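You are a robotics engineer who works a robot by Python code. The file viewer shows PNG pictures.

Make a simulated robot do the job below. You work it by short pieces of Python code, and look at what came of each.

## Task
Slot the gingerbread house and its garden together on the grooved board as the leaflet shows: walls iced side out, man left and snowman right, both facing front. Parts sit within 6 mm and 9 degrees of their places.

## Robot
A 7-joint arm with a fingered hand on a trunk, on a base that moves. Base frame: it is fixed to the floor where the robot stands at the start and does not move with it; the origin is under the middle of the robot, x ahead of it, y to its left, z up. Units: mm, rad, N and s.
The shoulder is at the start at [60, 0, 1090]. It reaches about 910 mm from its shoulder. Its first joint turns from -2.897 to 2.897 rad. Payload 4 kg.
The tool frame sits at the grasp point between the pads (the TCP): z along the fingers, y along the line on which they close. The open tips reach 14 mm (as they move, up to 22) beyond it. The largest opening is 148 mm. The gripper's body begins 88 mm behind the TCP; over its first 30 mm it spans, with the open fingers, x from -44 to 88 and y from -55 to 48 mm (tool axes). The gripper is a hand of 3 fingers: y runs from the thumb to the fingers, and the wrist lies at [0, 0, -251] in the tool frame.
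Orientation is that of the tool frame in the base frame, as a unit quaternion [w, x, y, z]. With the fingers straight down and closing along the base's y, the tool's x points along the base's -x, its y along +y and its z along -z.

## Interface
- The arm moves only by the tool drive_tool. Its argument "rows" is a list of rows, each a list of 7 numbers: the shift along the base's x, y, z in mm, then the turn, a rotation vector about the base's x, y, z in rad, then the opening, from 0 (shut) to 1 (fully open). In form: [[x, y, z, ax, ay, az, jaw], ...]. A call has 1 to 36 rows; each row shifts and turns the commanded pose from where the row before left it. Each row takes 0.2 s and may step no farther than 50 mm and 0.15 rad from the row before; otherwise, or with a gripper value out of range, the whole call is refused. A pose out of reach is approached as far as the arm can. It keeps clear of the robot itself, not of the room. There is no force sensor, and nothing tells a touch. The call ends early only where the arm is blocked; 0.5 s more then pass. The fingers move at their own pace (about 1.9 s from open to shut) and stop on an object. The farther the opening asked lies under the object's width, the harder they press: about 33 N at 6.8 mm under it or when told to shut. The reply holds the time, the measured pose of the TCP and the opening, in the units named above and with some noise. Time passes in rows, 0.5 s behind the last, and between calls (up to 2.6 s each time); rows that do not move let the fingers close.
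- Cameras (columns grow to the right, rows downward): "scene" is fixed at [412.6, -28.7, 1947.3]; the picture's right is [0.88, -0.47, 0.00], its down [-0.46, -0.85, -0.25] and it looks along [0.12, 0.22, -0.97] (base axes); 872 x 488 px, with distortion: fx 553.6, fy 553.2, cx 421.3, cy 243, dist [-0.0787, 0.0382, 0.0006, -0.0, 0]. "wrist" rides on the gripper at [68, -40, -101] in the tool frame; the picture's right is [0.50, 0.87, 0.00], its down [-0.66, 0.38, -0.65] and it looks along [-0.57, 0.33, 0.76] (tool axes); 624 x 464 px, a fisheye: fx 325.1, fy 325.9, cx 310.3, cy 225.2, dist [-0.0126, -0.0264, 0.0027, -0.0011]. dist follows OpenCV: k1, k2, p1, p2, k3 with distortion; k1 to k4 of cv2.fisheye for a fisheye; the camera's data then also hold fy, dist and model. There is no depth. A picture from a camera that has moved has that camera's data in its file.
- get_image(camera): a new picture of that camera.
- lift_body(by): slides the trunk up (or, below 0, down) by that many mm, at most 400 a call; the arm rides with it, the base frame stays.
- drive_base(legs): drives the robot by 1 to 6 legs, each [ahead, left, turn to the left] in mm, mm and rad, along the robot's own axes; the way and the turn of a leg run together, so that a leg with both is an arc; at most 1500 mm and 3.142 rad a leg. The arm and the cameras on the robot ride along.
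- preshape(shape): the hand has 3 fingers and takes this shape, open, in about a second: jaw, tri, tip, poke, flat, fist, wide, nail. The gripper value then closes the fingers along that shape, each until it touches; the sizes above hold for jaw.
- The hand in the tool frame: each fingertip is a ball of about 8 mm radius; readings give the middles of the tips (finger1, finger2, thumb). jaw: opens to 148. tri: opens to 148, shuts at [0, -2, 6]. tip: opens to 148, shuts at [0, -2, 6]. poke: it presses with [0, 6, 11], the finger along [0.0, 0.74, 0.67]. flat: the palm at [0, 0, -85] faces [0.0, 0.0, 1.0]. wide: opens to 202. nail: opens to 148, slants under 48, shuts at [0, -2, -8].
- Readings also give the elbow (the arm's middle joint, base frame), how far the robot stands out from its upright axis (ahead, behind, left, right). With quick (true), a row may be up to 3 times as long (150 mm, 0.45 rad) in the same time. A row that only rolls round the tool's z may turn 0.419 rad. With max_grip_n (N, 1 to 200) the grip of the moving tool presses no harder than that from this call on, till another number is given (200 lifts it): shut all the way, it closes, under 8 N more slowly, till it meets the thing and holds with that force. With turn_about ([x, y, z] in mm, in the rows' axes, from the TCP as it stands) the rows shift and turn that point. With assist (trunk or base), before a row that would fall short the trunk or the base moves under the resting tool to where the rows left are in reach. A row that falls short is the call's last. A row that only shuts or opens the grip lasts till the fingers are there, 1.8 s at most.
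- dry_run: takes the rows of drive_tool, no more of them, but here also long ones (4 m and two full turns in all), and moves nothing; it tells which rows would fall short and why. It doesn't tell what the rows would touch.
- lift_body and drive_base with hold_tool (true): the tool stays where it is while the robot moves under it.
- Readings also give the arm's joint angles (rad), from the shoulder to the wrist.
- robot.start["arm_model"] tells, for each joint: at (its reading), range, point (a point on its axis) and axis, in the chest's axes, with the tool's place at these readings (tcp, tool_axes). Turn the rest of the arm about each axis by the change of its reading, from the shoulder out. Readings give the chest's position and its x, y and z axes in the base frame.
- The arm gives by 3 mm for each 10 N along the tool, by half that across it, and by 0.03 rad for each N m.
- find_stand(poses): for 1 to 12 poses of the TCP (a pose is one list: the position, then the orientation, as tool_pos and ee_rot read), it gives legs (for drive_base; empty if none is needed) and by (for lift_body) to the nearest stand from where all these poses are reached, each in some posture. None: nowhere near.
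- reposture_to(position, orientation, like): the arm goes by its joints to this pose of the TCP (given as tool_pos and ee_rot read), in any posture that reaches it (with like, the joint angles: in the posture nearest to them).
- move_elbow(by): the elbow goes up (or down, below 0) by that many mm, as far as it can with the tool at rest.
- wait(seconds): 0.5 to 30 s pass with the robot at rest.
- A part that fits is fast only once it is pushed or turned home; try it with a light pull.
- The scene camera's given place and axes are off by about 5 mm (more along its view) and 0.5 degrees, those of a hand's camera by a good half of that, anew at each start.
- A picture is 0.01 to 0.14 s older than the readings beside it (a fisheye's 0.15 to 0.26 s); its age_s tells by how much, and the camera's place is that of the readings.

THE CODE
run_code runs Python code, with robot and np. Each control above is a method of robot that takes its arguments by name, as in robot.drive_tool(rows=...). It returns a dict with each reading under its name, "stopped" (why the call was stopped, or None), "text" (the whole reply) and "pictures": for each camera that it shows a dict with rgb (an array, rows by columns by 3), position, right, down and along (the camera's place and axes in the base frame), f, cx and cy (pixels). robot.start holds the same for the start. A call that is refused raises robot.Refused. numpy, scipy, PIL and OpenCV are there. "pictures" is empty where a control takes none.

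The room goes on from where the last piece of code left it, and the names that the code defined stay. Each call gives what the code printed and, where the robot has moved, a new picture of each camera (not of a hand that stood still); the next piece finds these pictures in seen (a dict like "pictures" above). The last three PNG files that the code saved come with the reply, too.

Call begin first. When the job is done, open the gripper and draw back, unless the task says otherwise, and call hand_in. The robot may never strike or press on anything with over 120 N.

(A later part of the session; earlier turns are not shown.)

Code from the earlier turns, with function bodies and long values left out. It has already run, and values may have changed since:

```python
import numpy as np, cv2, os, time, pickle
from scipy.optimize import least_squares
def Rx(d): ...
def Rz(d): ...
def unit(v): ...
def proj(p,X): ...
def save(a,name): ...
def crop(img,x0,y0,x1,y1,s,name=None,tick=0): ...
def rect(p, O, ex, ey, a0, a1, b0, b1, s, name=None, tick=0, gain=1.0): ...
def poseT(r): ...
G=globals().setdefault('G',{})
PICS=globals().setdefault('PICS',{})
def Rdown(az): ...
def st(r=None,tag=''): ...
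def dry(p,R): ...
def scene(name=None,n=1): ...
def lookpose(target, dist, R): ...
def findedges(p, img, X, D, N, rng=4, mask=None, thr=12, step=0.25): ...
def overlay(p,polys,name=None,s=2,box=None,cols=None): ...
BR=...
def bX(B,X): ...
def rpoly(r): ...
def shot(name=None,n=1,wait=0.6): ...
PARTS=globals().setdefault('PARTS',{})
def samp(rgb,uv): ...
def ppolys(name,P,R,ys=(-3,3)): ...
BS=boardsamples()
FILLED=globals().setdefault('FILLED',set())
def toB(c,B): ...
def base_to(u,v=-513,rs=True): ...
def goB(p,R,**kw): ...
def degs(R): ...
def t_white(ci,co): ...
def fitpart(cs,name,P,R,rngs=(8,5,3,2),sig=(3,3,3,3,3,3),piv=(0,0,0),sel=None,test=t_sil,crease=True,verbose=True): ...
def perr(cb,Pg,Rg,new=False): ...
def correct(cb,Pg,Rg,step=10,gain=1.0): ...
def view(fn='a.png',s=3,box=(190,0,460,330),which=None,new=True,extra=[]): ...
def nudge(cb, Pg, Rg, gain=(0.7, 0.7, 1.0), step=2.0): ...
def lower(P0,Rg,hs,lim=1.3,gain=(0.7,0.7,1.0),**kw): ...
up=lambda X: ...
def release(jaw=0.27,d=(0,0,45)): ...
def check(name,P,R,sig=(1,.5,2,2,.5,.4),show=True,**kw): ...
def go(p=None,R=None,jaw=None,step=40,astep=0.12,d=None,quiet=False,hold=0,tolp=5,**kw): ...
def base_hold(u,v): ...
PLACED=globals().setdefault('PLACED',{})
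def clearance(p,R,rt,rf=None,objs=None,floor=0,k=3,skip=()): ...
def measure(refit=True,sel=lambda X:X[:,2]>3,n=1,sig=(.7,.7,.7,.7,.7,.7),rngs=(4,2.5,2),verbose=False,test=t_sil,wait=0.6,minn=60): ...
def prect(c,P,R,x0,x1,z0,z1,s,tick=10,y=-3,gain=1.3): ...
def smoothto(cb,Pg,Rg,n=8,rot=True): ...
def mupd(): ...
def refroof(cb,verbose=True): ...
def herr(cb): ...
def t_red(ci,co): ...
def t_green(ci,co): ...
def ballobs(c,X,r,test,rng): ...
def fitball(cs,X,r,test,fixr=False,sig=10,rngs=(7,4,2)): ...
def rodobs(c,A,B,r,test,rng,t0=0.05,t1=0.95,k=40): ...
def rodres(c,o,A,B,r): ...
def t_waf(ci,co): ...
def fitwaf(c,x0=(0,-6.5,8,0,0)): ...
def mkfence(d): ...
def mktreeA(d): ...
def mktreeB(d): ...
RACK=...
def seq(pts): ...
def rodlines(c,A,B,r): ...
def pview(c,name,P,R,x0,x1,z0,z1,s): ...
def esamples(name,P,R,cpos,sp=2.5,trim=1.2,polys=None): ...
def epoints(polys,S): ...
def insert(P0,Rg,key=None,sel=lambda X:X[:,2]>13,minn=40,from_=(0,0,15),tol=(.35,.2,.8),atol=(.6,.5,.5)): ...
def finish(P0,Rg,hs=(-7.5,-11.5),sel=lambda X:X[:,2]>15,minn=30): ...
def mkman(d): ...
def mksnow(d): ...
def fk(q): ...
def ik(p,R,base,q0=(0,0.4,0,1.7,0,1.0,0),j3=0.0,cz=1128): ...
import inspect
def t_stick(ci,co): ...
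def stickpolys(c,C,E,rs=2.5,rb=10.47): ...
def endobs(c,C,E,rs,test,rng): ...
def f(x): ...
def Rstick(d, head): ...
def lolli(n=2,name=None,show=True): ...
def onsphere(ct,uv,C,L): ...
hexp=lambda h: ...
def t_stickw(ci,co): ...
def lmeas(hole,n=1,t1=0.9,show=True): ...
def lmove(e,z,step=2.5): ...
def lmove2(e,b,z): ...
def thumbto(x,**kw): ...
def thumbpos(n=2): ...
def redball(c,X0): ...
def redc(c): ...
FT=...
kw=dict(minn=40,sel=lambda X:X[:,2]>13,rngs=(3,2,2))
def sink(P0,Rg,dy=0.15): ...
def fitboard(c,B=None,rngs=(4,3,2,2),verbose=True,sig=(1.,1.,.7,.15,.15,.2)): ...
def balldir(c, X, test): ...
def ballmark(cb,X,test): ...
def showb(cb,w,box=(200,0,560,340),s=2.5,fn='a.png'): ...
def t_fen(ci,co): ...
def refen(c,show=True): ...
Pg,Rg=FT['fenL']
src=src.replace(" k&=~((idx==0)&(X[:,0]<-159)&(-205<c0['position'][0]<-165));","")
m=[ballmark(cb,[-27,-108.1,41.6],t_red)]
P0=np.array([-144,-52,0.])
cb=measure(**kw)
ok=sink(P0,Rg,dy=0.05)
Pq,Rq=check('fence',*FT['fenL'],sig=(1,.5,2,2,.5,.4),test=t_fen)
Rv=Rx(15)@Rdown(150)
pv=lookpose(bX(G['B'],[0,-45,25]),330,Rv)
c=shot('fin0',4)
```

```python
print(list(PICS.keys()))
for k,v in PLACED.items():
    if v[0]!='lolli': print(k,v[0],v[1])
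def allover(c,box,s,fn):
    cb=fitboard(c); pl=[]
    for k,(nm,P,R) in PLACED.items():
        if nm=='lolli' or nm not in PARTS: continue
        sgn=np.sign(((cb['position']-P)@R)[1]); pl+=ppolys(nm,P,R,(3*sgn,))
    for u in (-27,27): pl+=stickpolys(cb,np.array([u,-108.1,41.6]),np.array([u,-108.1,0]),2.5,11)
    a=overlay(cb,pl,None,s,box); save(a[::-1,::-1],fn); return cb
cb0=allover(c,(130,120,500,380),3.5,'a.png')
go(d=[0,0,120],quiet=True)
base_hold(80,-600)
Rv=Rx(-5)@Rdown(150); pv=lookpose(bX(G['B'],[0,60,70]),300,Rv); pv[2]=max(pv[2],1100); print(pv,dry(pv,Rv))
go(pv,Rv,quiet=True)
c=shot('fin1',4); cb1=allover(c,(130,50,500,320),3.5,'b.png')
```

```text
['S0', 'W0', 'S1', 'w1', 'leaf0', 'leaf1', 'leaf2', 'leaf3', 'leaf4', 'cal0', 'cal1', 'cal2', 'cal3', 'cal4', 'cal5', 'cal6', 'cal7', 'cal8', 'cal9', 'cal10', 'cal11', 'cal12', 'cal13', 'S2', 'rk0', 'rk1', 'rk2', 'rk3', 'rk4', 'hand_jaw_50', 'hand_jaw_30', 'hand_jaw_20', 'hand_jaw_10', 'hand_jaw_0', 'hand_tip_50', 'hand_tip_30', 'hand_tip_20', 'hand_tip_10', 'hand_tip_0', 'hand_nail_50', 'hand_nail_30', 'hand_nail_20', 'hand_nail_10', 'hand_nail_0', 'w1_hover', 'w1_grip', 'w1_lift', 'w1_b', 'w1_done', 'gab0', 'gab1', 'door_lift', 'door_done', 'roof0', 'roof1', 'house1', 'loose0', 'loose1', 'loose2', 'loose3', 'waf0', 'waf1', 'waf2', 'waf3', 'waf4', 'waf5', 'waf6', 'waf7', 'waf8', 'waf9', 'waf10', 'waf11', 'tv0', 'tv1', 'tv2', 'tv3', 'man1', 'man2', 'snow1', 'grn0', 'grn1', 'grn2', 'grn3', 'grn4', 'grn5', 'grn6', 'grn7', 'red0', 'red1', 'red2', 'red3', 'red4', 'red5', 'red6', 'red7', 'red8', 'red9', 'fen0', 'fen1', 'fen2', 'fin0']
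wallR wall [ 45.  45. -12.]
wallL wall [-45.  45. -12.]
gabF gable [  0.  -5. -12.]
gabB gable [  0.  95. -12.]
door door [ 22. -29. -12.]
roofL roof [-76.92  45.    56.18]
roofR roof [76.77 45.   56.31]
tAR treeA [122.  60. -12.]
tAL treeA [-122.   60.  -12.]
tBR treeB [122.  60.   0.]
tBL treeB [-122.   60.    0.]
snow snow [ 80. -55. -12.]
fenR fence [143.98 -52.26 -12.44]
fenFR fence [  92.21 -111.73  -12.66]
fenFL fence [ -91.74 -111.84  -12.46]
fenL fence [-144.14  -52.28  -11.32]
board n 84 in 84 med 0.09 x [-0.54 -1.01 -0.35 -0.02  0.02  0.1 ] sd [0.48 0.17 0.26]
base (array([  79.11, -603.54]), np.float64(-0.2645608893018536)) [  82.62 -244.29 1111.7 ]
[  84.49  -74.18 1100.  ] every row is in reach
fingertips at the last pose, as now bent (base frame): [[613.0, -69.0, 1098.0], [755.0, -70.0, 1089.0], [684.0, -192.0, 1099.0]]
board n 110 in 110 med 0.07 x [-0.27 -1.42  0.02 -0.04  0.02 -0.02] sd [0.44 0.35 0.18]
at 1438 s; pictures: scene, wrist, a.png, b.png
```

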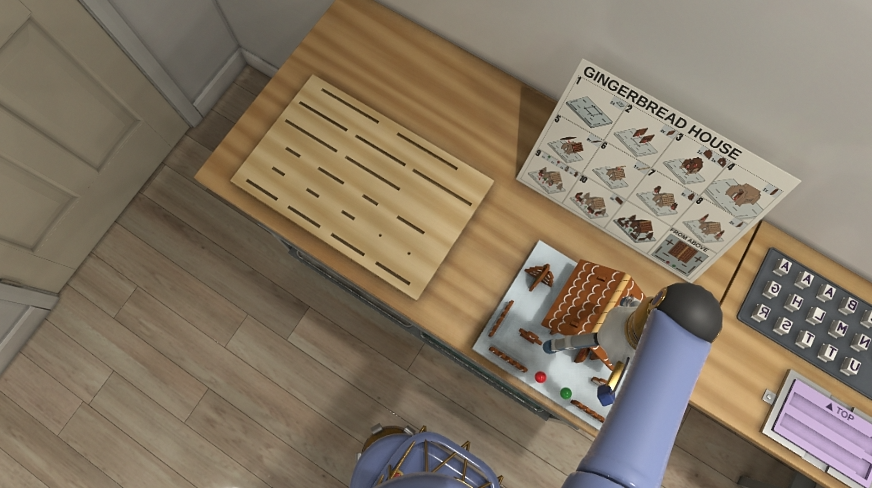

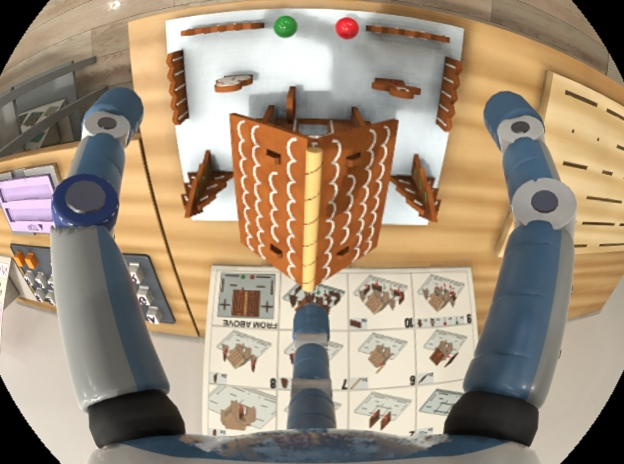

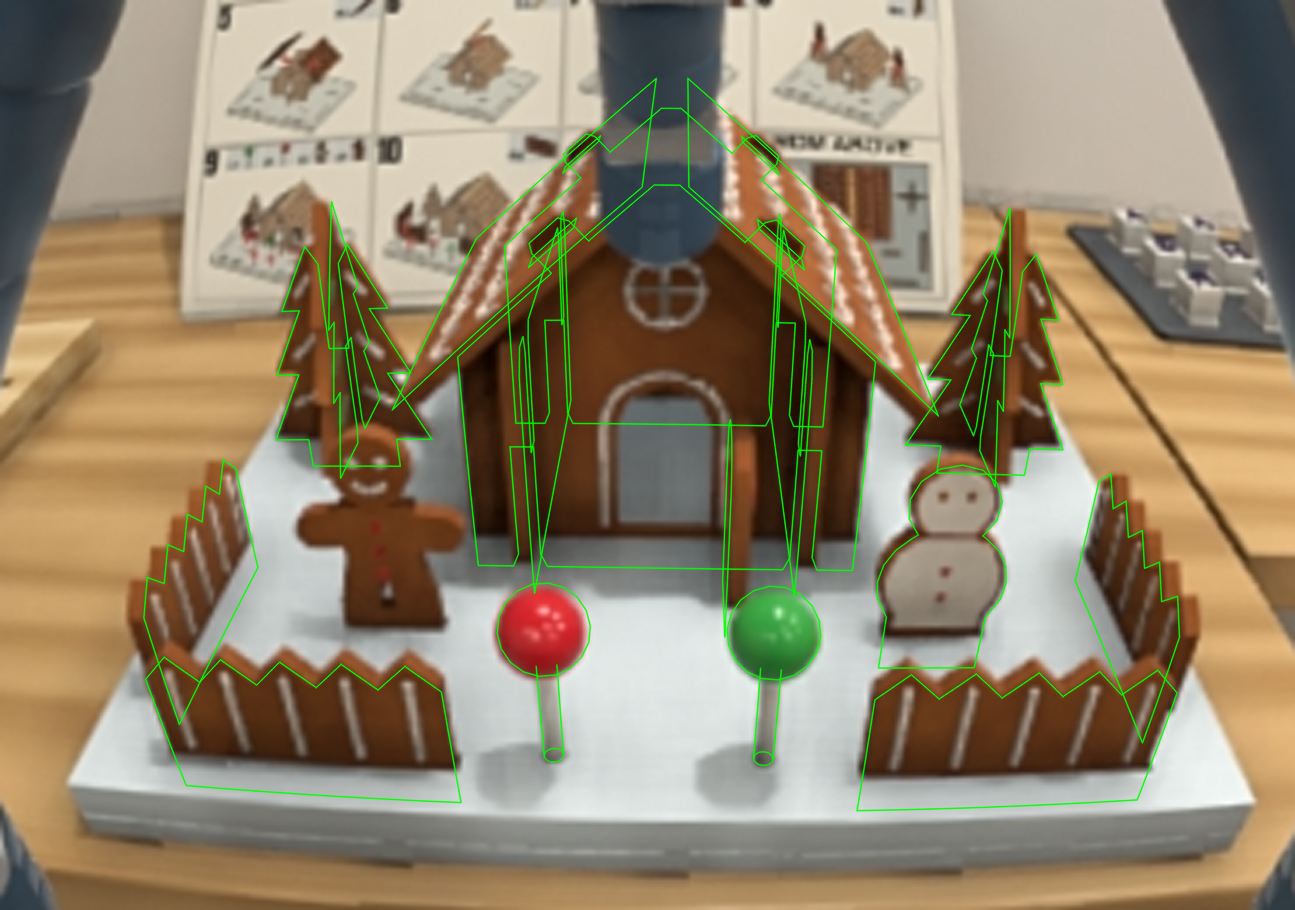

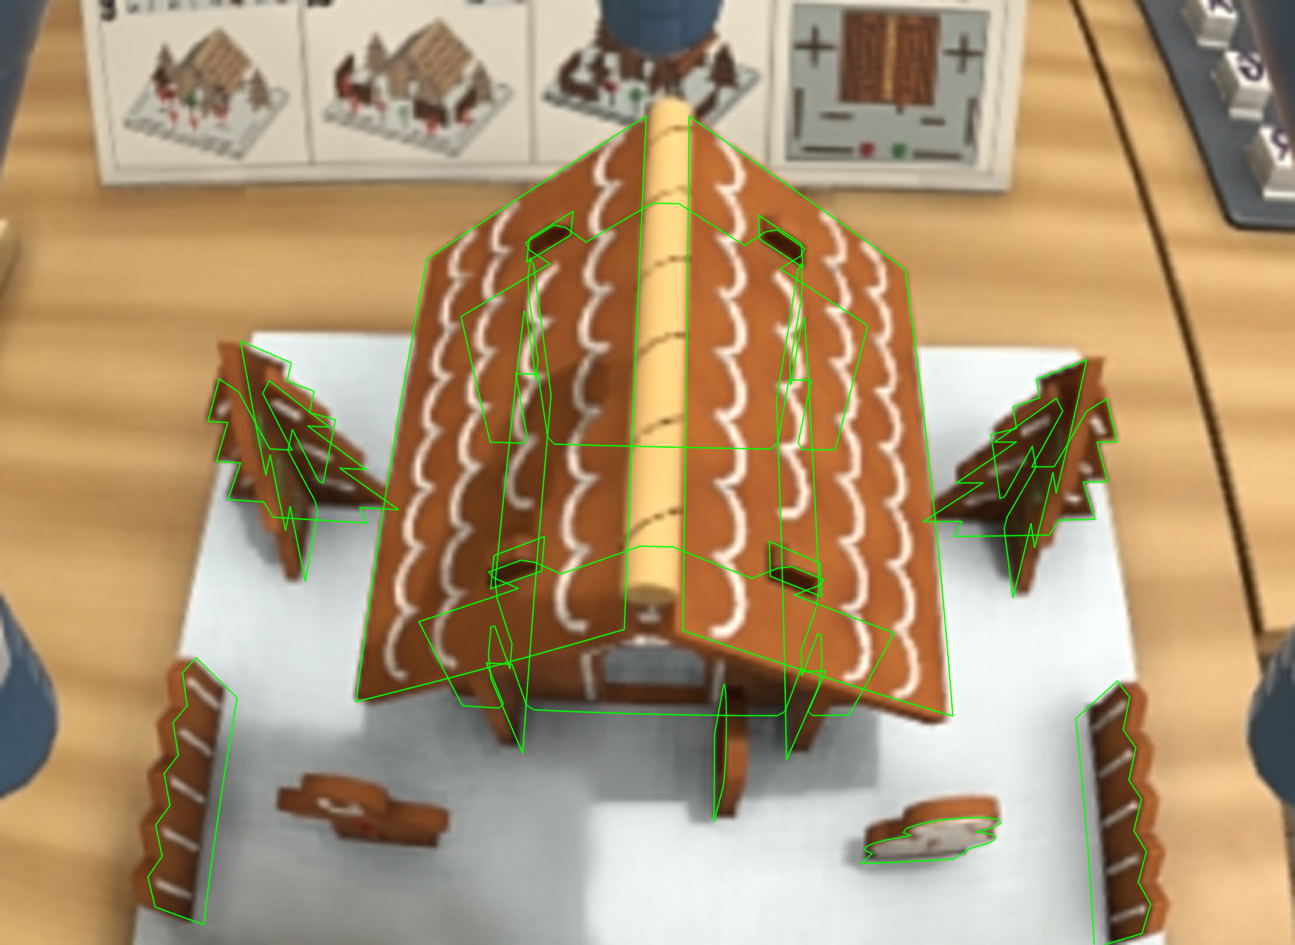

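```python
Pm,Rm=fitpart([cb0,cb1],'man',np.array([-80,-55,-12.]),np.eye(3),sig=(1,.5,2,2,2,.5),sel=up,test=t_white); print('man',Pm,degs(Rm))
# wafer ends against the roof ends, at the ridge
a=rect(cb1,[0,0,126],[1,0,0],[0,1,0],-30,30,135,-45,5,None,tick=10)
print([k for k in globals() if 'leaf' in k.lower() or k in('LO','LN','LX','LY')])
L=[PICS[k] for k in ('leaf0','leaf1','leaf2','leaf3','leaf4')]+[PICS['fin1']]
O=np.array([0,199,840.]); ey=np.array([0,.5,.866])
best=max(L,key=lambda p:np.linalg.norm(proj(p,O+[130,0,0]+ey*50)-proj(p,O+[140,0,0]+ey*50))*(60<proj(p,O+[135,0,0]+ey*50)[0]<560))
b=rect(best,O,[1,0,0],ey,25,245,105,0,6,None)
save(a,'a.png'); save(b,'b.png')
go([80,-250,1130],Rdown(120),jaw=1.0,quiet=True)
base_to(80,-760)
st(robot.wait(seconds=2))
```

```text
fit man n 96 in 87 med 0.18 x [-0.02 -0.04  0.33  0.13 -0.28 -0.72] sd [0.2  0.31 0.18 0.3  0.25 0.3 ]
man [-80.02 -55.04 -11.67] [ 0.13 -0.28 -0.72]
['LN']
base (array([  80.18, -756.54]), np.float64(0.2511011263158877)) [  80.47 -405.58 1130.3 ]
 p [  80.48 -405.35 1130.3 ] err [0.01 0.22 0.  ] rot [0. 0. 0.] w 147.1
at 1445 s; pictures: scene, wrist, a.png, b.png
```

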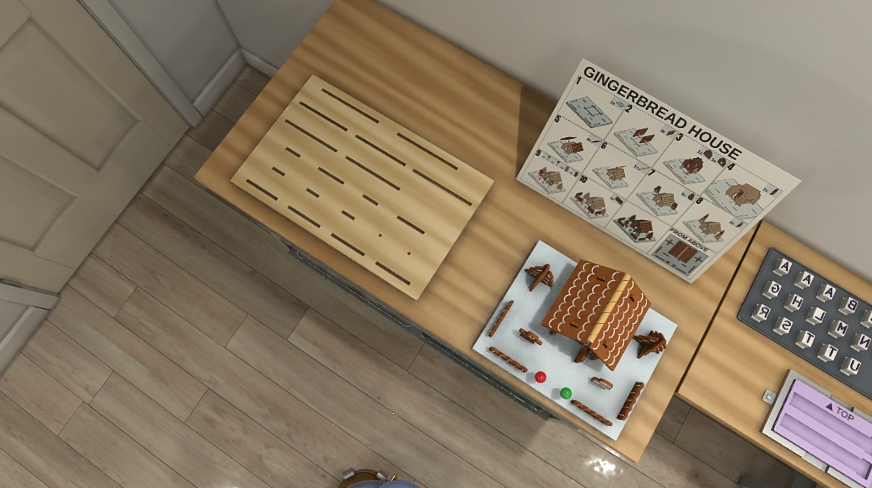

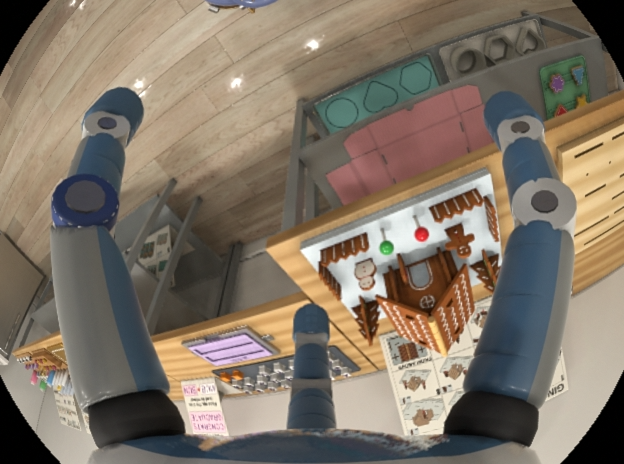

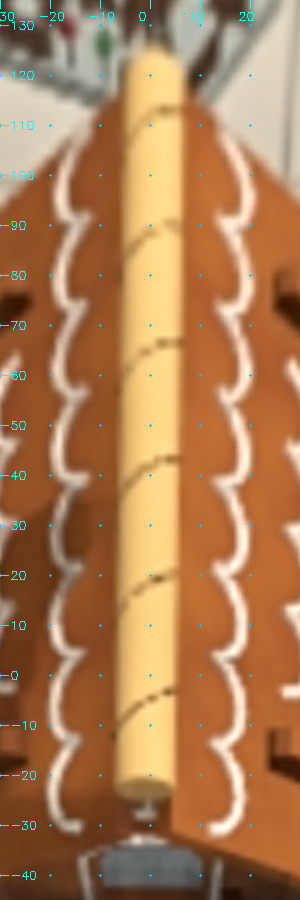

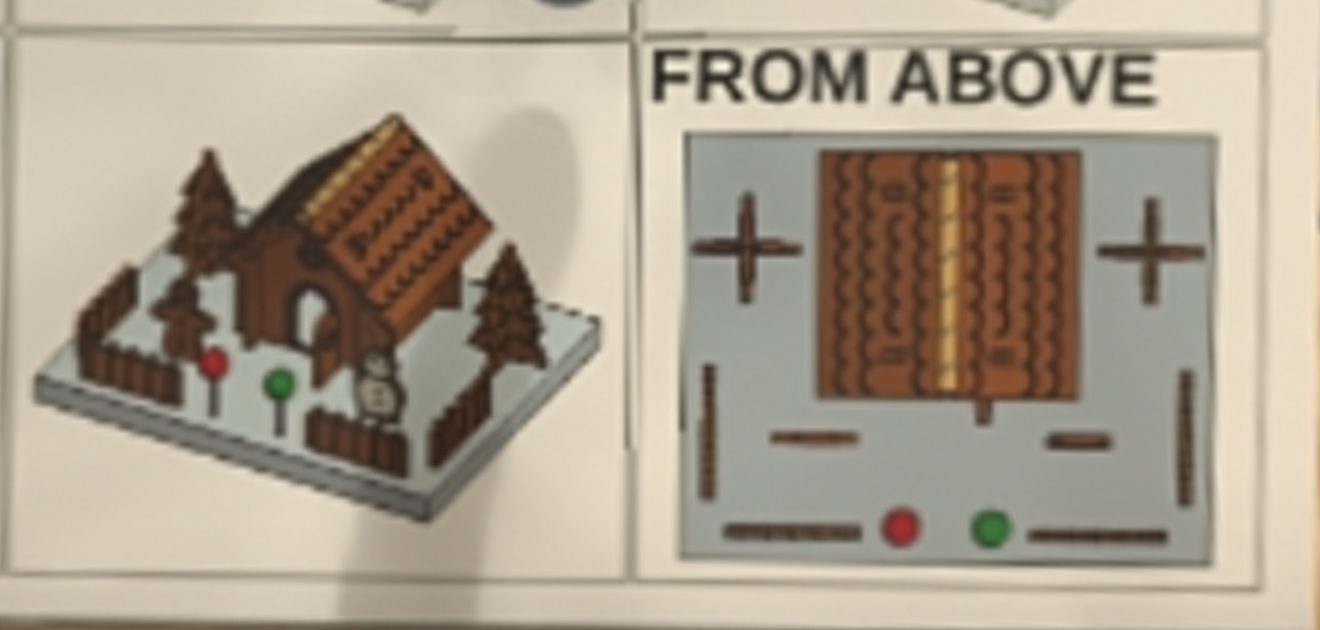

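```python
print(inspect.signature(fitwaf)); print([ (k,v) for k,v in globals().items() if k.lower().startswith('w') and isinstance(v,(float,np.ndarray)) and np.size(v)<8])
def wafpolys(y0,y1,z=126.3,r=6):
    t=np.radians(np.arange(0,361,20)); return [np.stack([r*np.cos(t),0*t+y,z+r*np.sin(t)],1) for y in (y0,y1)]
def wshow(cb,s=10):
    out=[]
    for y in (-26,116):
        uv=proj(cb,np.array([0,y,126.])).astype(int); box=(uv[0]-22,uv[1]-22,uv[0]+22,uv[1]+22)
        if min(box)<0 or box[2]>624 or box[3]>464: out.append(np.zeros((44*s,44*s,3),np.uint8)); continue
        out.append(overlay(cb,wafpolys(-26,116)+sum([ppolys(*PLACED[k],(-3,)) for k in('roofL','roofR')],[]),None,s,box))
    return np.hstack(out)
rows=[]
for k in ('fin1','waf11','waf10','red9'):
    c=PICS[k]; q=fitboard(c) if k in('fin1','red9') else toB(c,G['B']); print(k,q['position']); rows.append(wshow(q))
save(np.vstack([np.hstack(rows[:2]),np.hstack(rows[2:])]),'a.png')
```

```text
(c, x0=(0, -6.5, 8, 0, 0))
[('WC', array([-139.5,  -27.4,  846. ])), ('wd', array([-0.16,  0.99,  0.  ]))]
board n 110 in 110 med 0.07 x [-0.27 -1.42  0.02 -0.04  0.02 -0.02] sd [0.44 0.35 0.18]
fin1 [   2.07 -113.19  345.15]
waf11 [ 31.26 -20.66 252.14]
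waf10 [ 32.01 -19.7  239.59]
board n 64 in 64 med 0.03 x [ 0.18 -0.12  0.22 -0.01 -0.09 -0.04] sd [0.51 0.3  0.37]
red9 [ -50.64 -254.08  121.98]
at 1445 s; pictures: a.png
```

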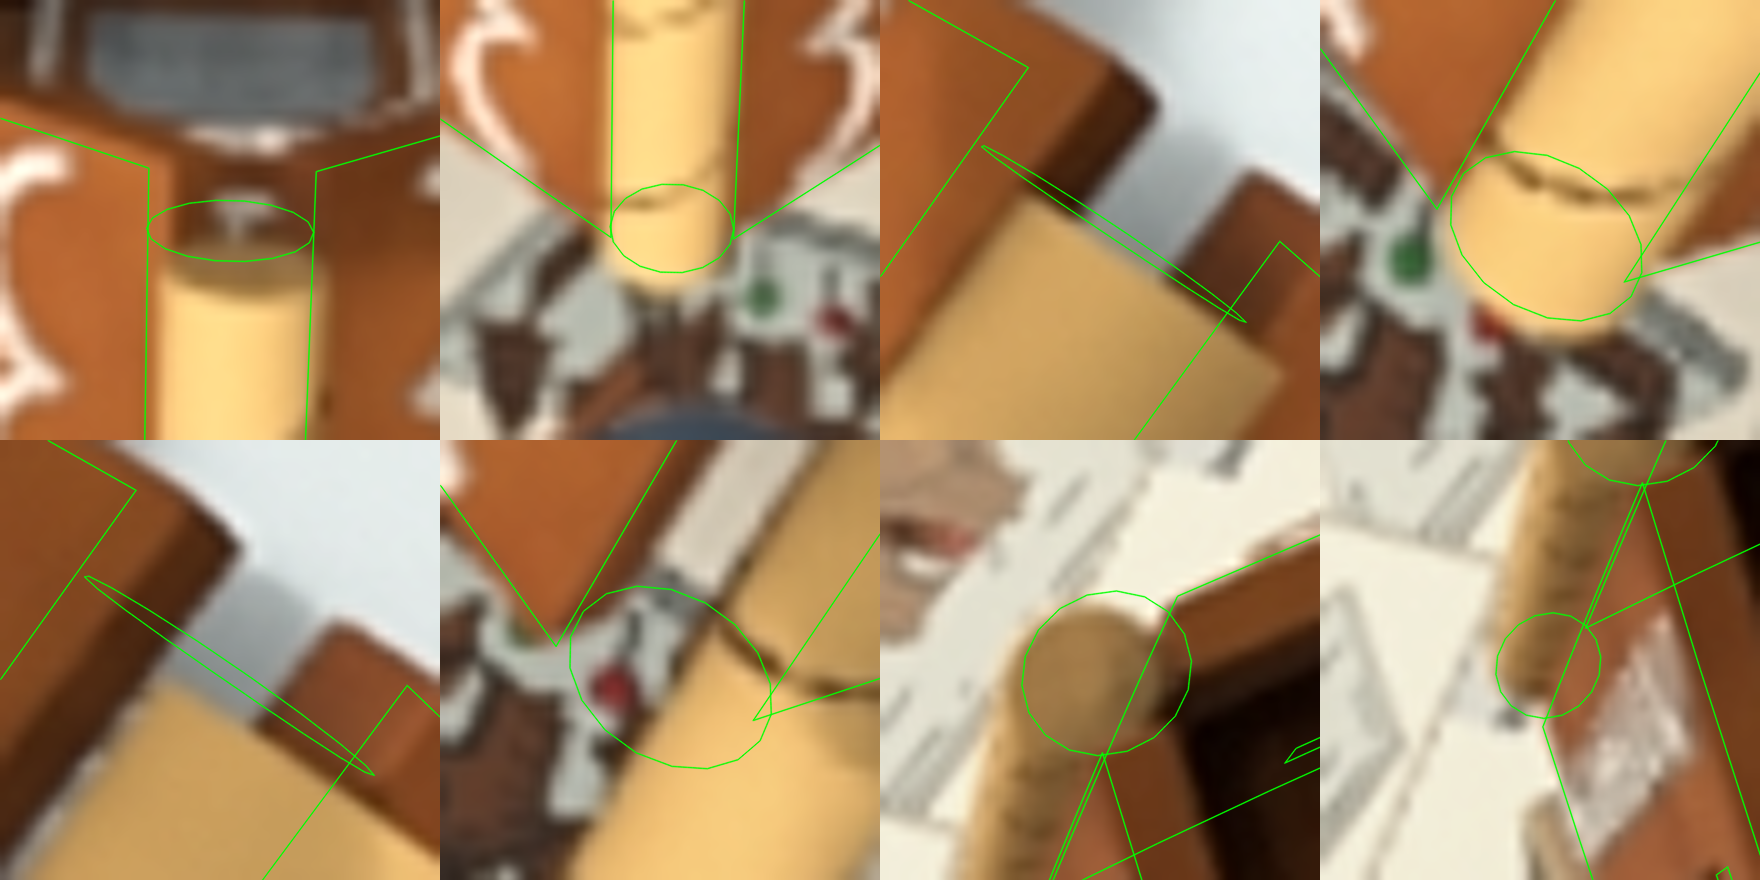

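```python
S0=PICS['S0']; S9=scene('S9',4)
def sceneboard(S,B0,usegrooves):
    X,D,N,idx=BS; k=(idx==0)|usegrooves; X,D,N=X[k],D[k],N[k]; x=np.array(B0,float); img=S['rgb'][...,2].astype(float)
    for rng in (5,3,2,2):
        Rb=Rz(x[3]); ok,e,n,g=findedges(S,img,bX(x,X),D@Rb.T,N@Rb.T,rng,None,thr=12)
        co=samp(S['rgb'],e-2.0*n); ok&=(co.min(1)>125)&(co.max(1)-co.min(1)<0.13*co.max(1))
        s=least_squares(lambda y:np.sum((proj(S,bX([y[0],y[1],x[2],y[2]],X[ok]))-e[ok])*n[ok],1)+y[3],[x[0],x[1],x[3],0],loss='cauchy',f_scale=.4); x=np.array([s.x[0],s.x[1],x[2],s.x[2]])
    print(x,ok.sum(),np.median(abs(s.fun))); return x
Bn=sceneboard(S9,G['B'],False); Bo=sceneboard(S0,G['B']+[-88,23,0,0],False)
print('moved',Bn-Bo,np.hypot(*(Bn-Bo)[:2]))
a=overlay(S0,[bX(Bo,rpoly(BR[0])),bX(Bn,rpoly(BR[0]))],None,2.2,(400,150,872,488),[(0,255,0),(255,0,255)])
b=rect(S9,[0,0,840],[1,0,0],[0,1,0],-230,520,260,-220,1.6,None,tick=50)
save(a,'a.png'); save(b,'b.png')
```

```text
[ 85.95 -27.41 859.51  -0.8 ] 143 0.04090301725262818
[ -1.54  -5.23 859.51  -0.46] 188 0.032765877215283845
moved [ 87.49 -22.18   0.    -0.34] 90.26255663796182
at 1445 s; pictures: a.png, b.png
```

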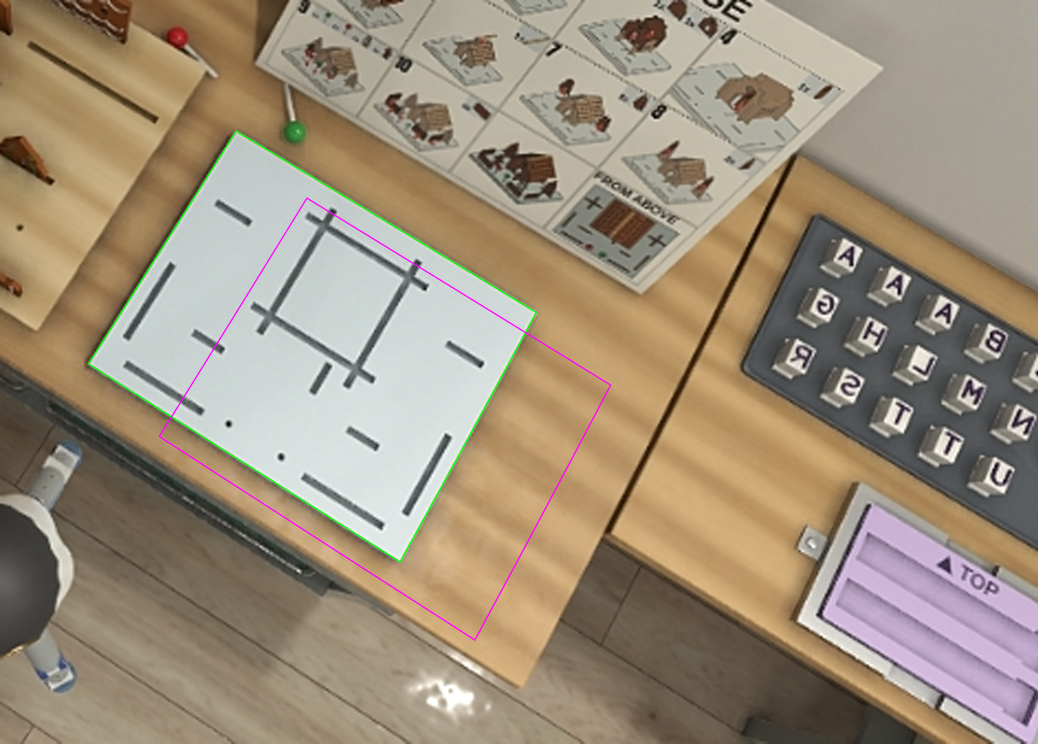

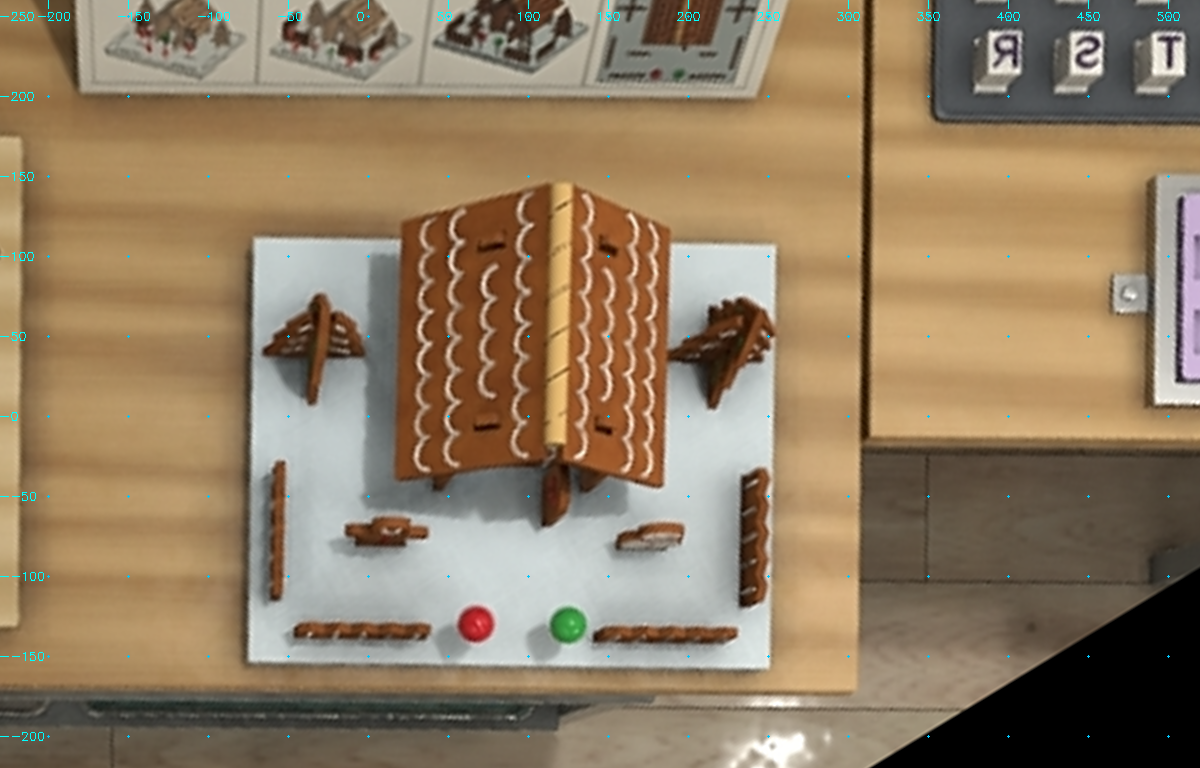

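```python
Rpush=Rdown(180); pc=np.array([160+8+41,-25,-3.])
print(clearance(pc-[3,0,0],Rpush,82,floor=-19.5,k=5))
base_to(170,-570)
goB([pc[0]+14,pc[1],220],Rpush,jaw=1.0,quiet=True)
goB([pc[0]+14,pc[1],40],Rpush,step=25,quiet=True)
c=shot('push0',3); cb=fitboard(c); print(cb['P'],G['r']['joint angles'])
tp=[cb['P']+cb['R']@t for t in c['tips']]; print(np.array(tp))
overlay(cb,[rpoly(BR[0])]+[np.array([t,[t[0],t[1],-9]]) for t in tp],'a.png',2);
```

```text
[(2.5, 'floor', 'th2'), (8.3, 'tAR', 'f22'), (10.6, 'fenR', 'f12'), (27.3, 'fenFR', 'f12'), (32.2, 'tBR', 'f22')]
base (array([ 169.51, -573.58]), np.float64(0.0792137877766406)) [ 173.12 -221.63 1129.7 ]
board n 75 in 73 med 0.09 x [ 2.23 -0.28  1.18  0.17  0.74 -0.1 ] sd [0.31 0.29 0.53]
[224.99 -25.35  41.29] [0.162, 0.668, -0.164, 1.765, 0.147, 0.717, -1.957]
[[183.01 -96.4   35.2 ]
 [184.18  45.6   37.04]
 [306.73 -25.79  34.34]]
at 1453 s; pictures: scene, wrist, a.png
```

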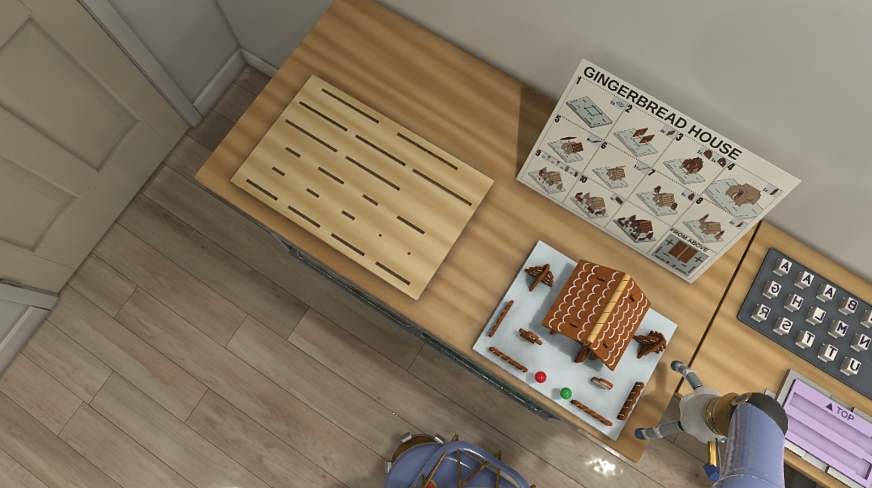

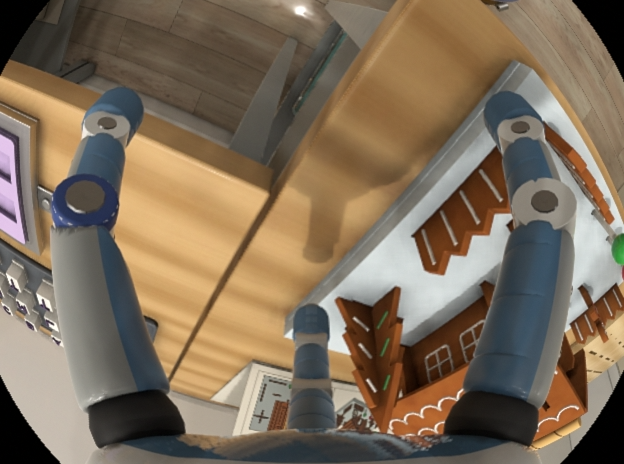

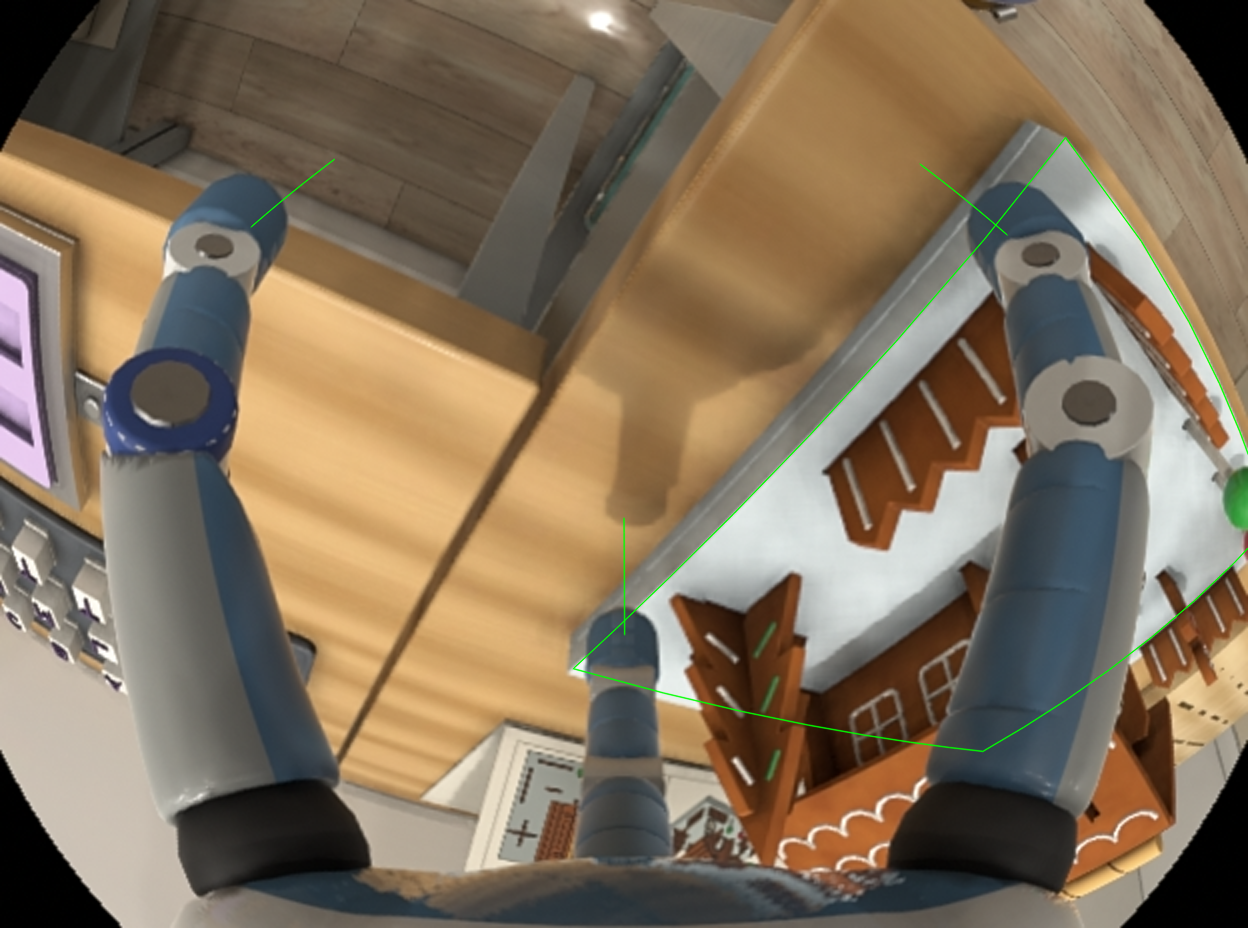

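```python
goB([pc[0]+8,-32,10],Rpush,step=10,quiet=True)
goB([pc[0]+8,-32,-1.5],Rpush,step=4,quiet=True); st()
goB([pc[0]+1,-32,-1.5],Rpush,step=2,quiet=True); st()
dvec=unit([*(Bo-Bn)[:2],0]); print(dvec)
Bs=sceneboard(scene(None,2),Bn,False)
go(d=dvec*6,step=1,quiet=True); st()
Bs=sceneboard(scene(None,2),Bn+[*(dvec[:2]*3),0,0],False); print('moved',Bs-Bn, G['r']['fingertips'])
```

```text
p [300.85 -63.6  858.8 ] err [0.02 0.26 0.79] rot [ 0.05 -0.25 -0.07] w 147.1 
 p [293.23 -63.65 858.7 ] err [-0.59  0.1   0.69] rot [-0.12 -0.44  0.04] w 147.1 
[-0.97  0.25  0.  ]
[ 85.97 -27.45 859.51  -0.81] 138 0.04875059031242833
 p [290.97 -63.17 858.3 ] err [ 2.96 -0.9   0.29] rot [ 0.16 -0.28  0.04] w 147.4 
[ 85.96 -27.46 859.51  -0.81] 139 0.04988034474044517
moved [ 0.01 -0.05  0.   -0.02] [[70.3, 38.3, 5.6], [-71.5, 39.6, 6.6], [0.2, -81.8, 6.3]]
at 1458 s; pictures: scene, wrist
```

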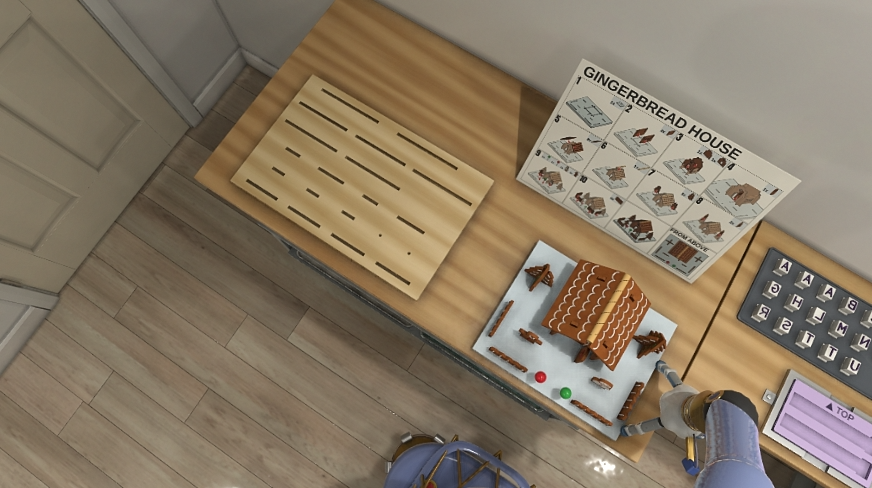

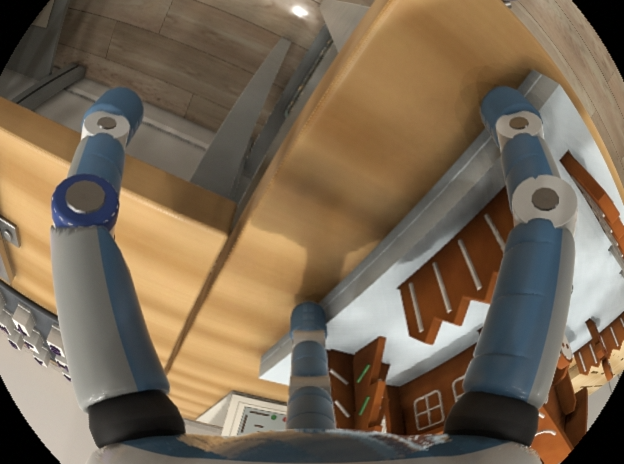

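```python
go(d=dvec*3,step=1,quiet=True,tolp=8); st()
Bs=sceneboard(scene(None,2),Bn+[*(dvec[:2]*1),0,0],False); print('moved',Bs-Bn, G['r']['fingertips'])
if np.hypot(*(Bs-Bn)[:2])<0.4:
    go(d=-dvec*14,step=3,quiet=True); st(); print('backed off')
```

```text
p [287.65 -60.71 859.  ] err [2.55 0.82 0.99] rot [ 0.02 -0.36  0.04] w 147.5 
[ 80.76 -26.64 859.51  -1.09] 139 0.04694300979805162
moved [-5.19  0.77  0.   -0.3 ] [[71.3, 41.3, 5.9], [-70.4, 40.8, 5.7], [0.2, -81.8, 6.3]]
at 1459 s; pictures: scene, wrist
```

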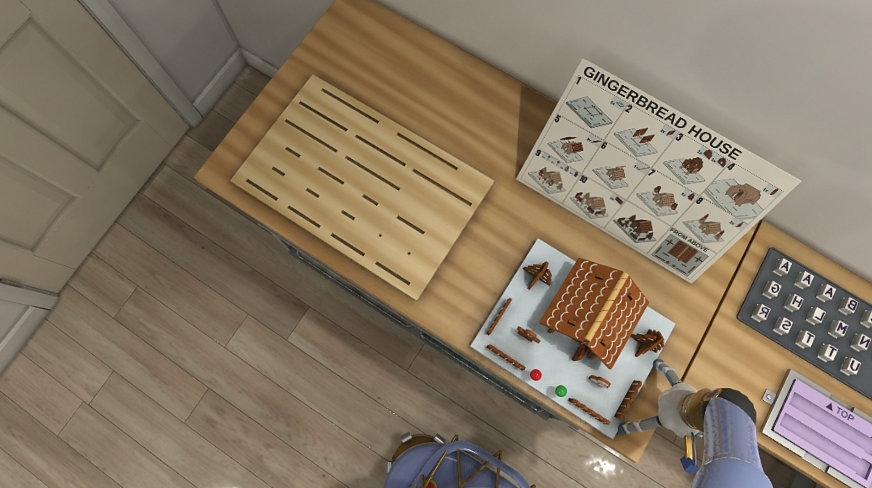

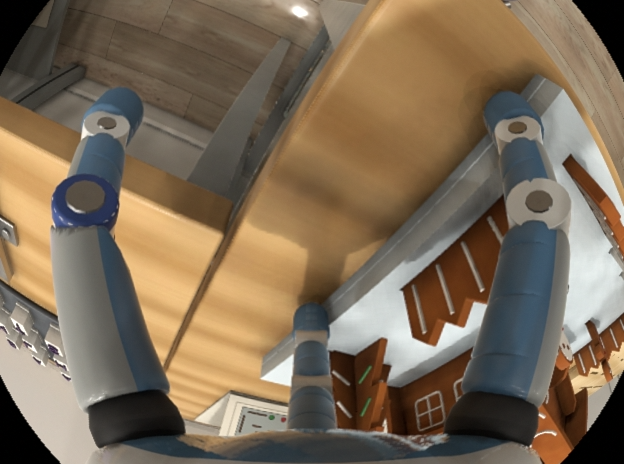

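```python
tgt=(Bn+Bo)/2
for k in range(6):
    rem=np.array([*(tgt-Bs)[:2],0]); L=np.linalg.norm(rem)
    if rem@dvec<1.8: break
    s=min(16,L-1.0 if L>6 else L*0.8); dd=unit(rem+dvec*6)*s
    go(d=dd,step=1.5,quiet=True,tolp=8)
    Bs=sceneboard(scene(None,2),Bs+[dd[0],dd[1],0,0],False); print('from start %.1f, pushed %.1f'%(np.hypot(*(Bs-Bo)[:2]),np.hypot(*(Bs-Bn)[:2])),poseT(G['r'])[0]-G['p'])
    if abs(Bs[3]-Bn[3])>3: print('turning'); break
```

```text
[ 65.78 -23.26 859.51  -1.08] 139 0.04479795755883326
from start 69.7, pushed 20.6 [1.67 0.13 1.59]
[ 50.06 -20.   859.51  -0.89] 139 0.04901631200680773
from start 53.7, pushed 36.6 [ 3.69 -0.47  0.09]
[ 43.68 -18.23 859.51  -0.73] 140 0.05224010330517826
from start 47.1, pushed 43.3 [3.89 1.13 1.89]
[ 40.85 -17.58 859.51  -0.75] 140 0.04350474877265287
from start 44.2, pushed 46.2 [2.85 0.06 0.39]
at 1466 s; pictures: scene, wrist
```

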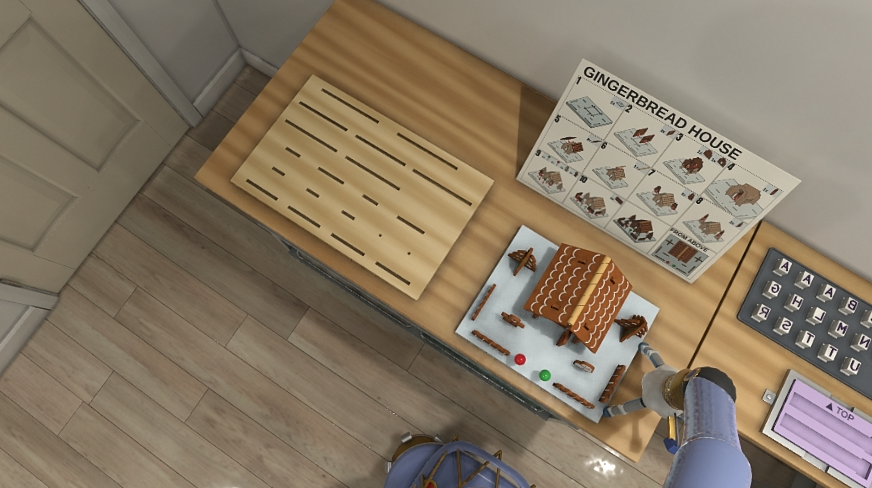

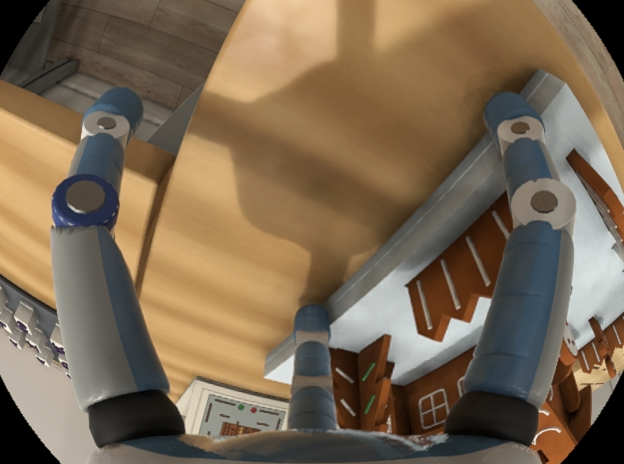

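```python
go(d=[22,-3,0],step=3,quiet=True,tolp=8); go(d=[0,0,240],step=25,quiet=True)
G['Bold']=G['B'].copy(); G['B']=G['Bold']+(Bs-Bn); print(G['B'])
go([180,-150,1110],Rdown(150),quiet=True)
base_to(60,-600)
Rv=Rx(-5)@Rdown(150); pv=lookpose(bX(G['B'],[0,60,70]),300,Rv); pv[2]=1100
go(pv,Rv,quiet=True)
PLACED['man']=('man',np.array([-80,-55,-12.]),np.eye(3))
c=shot('fin2',4); cb2=allover(c,(130,0,500,320),3,'b.png')
go([pv[0],-230,1100],Rdown(150),quiet=True); base_hold(50,-690)
Rv=Rx(15)@Rdown(150); pv=lookpose(bX(G['B'],[0,-45,25]),330,Rv); go(pv,Rv,quiet=True)
c=shot('fin3',4); cb3=allover(c,(130,120,500,380),3.5,'a.png')
save(np.vstack([wshow(cb1),wshow(cb2)]),'c.png')
```

```text
[ 39.27 -18.5  859.51  -0.88]
base (array([  59.83, -597.19]), np.float64(-0.09267355076260651)) [  69.5  -173.24 1109.9 ]
board n 109 in 109 med 0.09 x [ 0.26 -0.85  0.05 -0.01 -0.08 -0.04] sd [0.44 0.35 0.19]
base (array([  49.22, -691.79]), np.float64(-0.14996933027568887)) [  39.37 -232.14 1100.5 ]
board n 86 in 85 med 0.10 x [-0.2  -1.58 -0.11 -0.02  0.02  0.04] sd [0.48 0.17 0.26]
at 1483 s; pictures: scene, wrist, b.png, a.png, c.png
```

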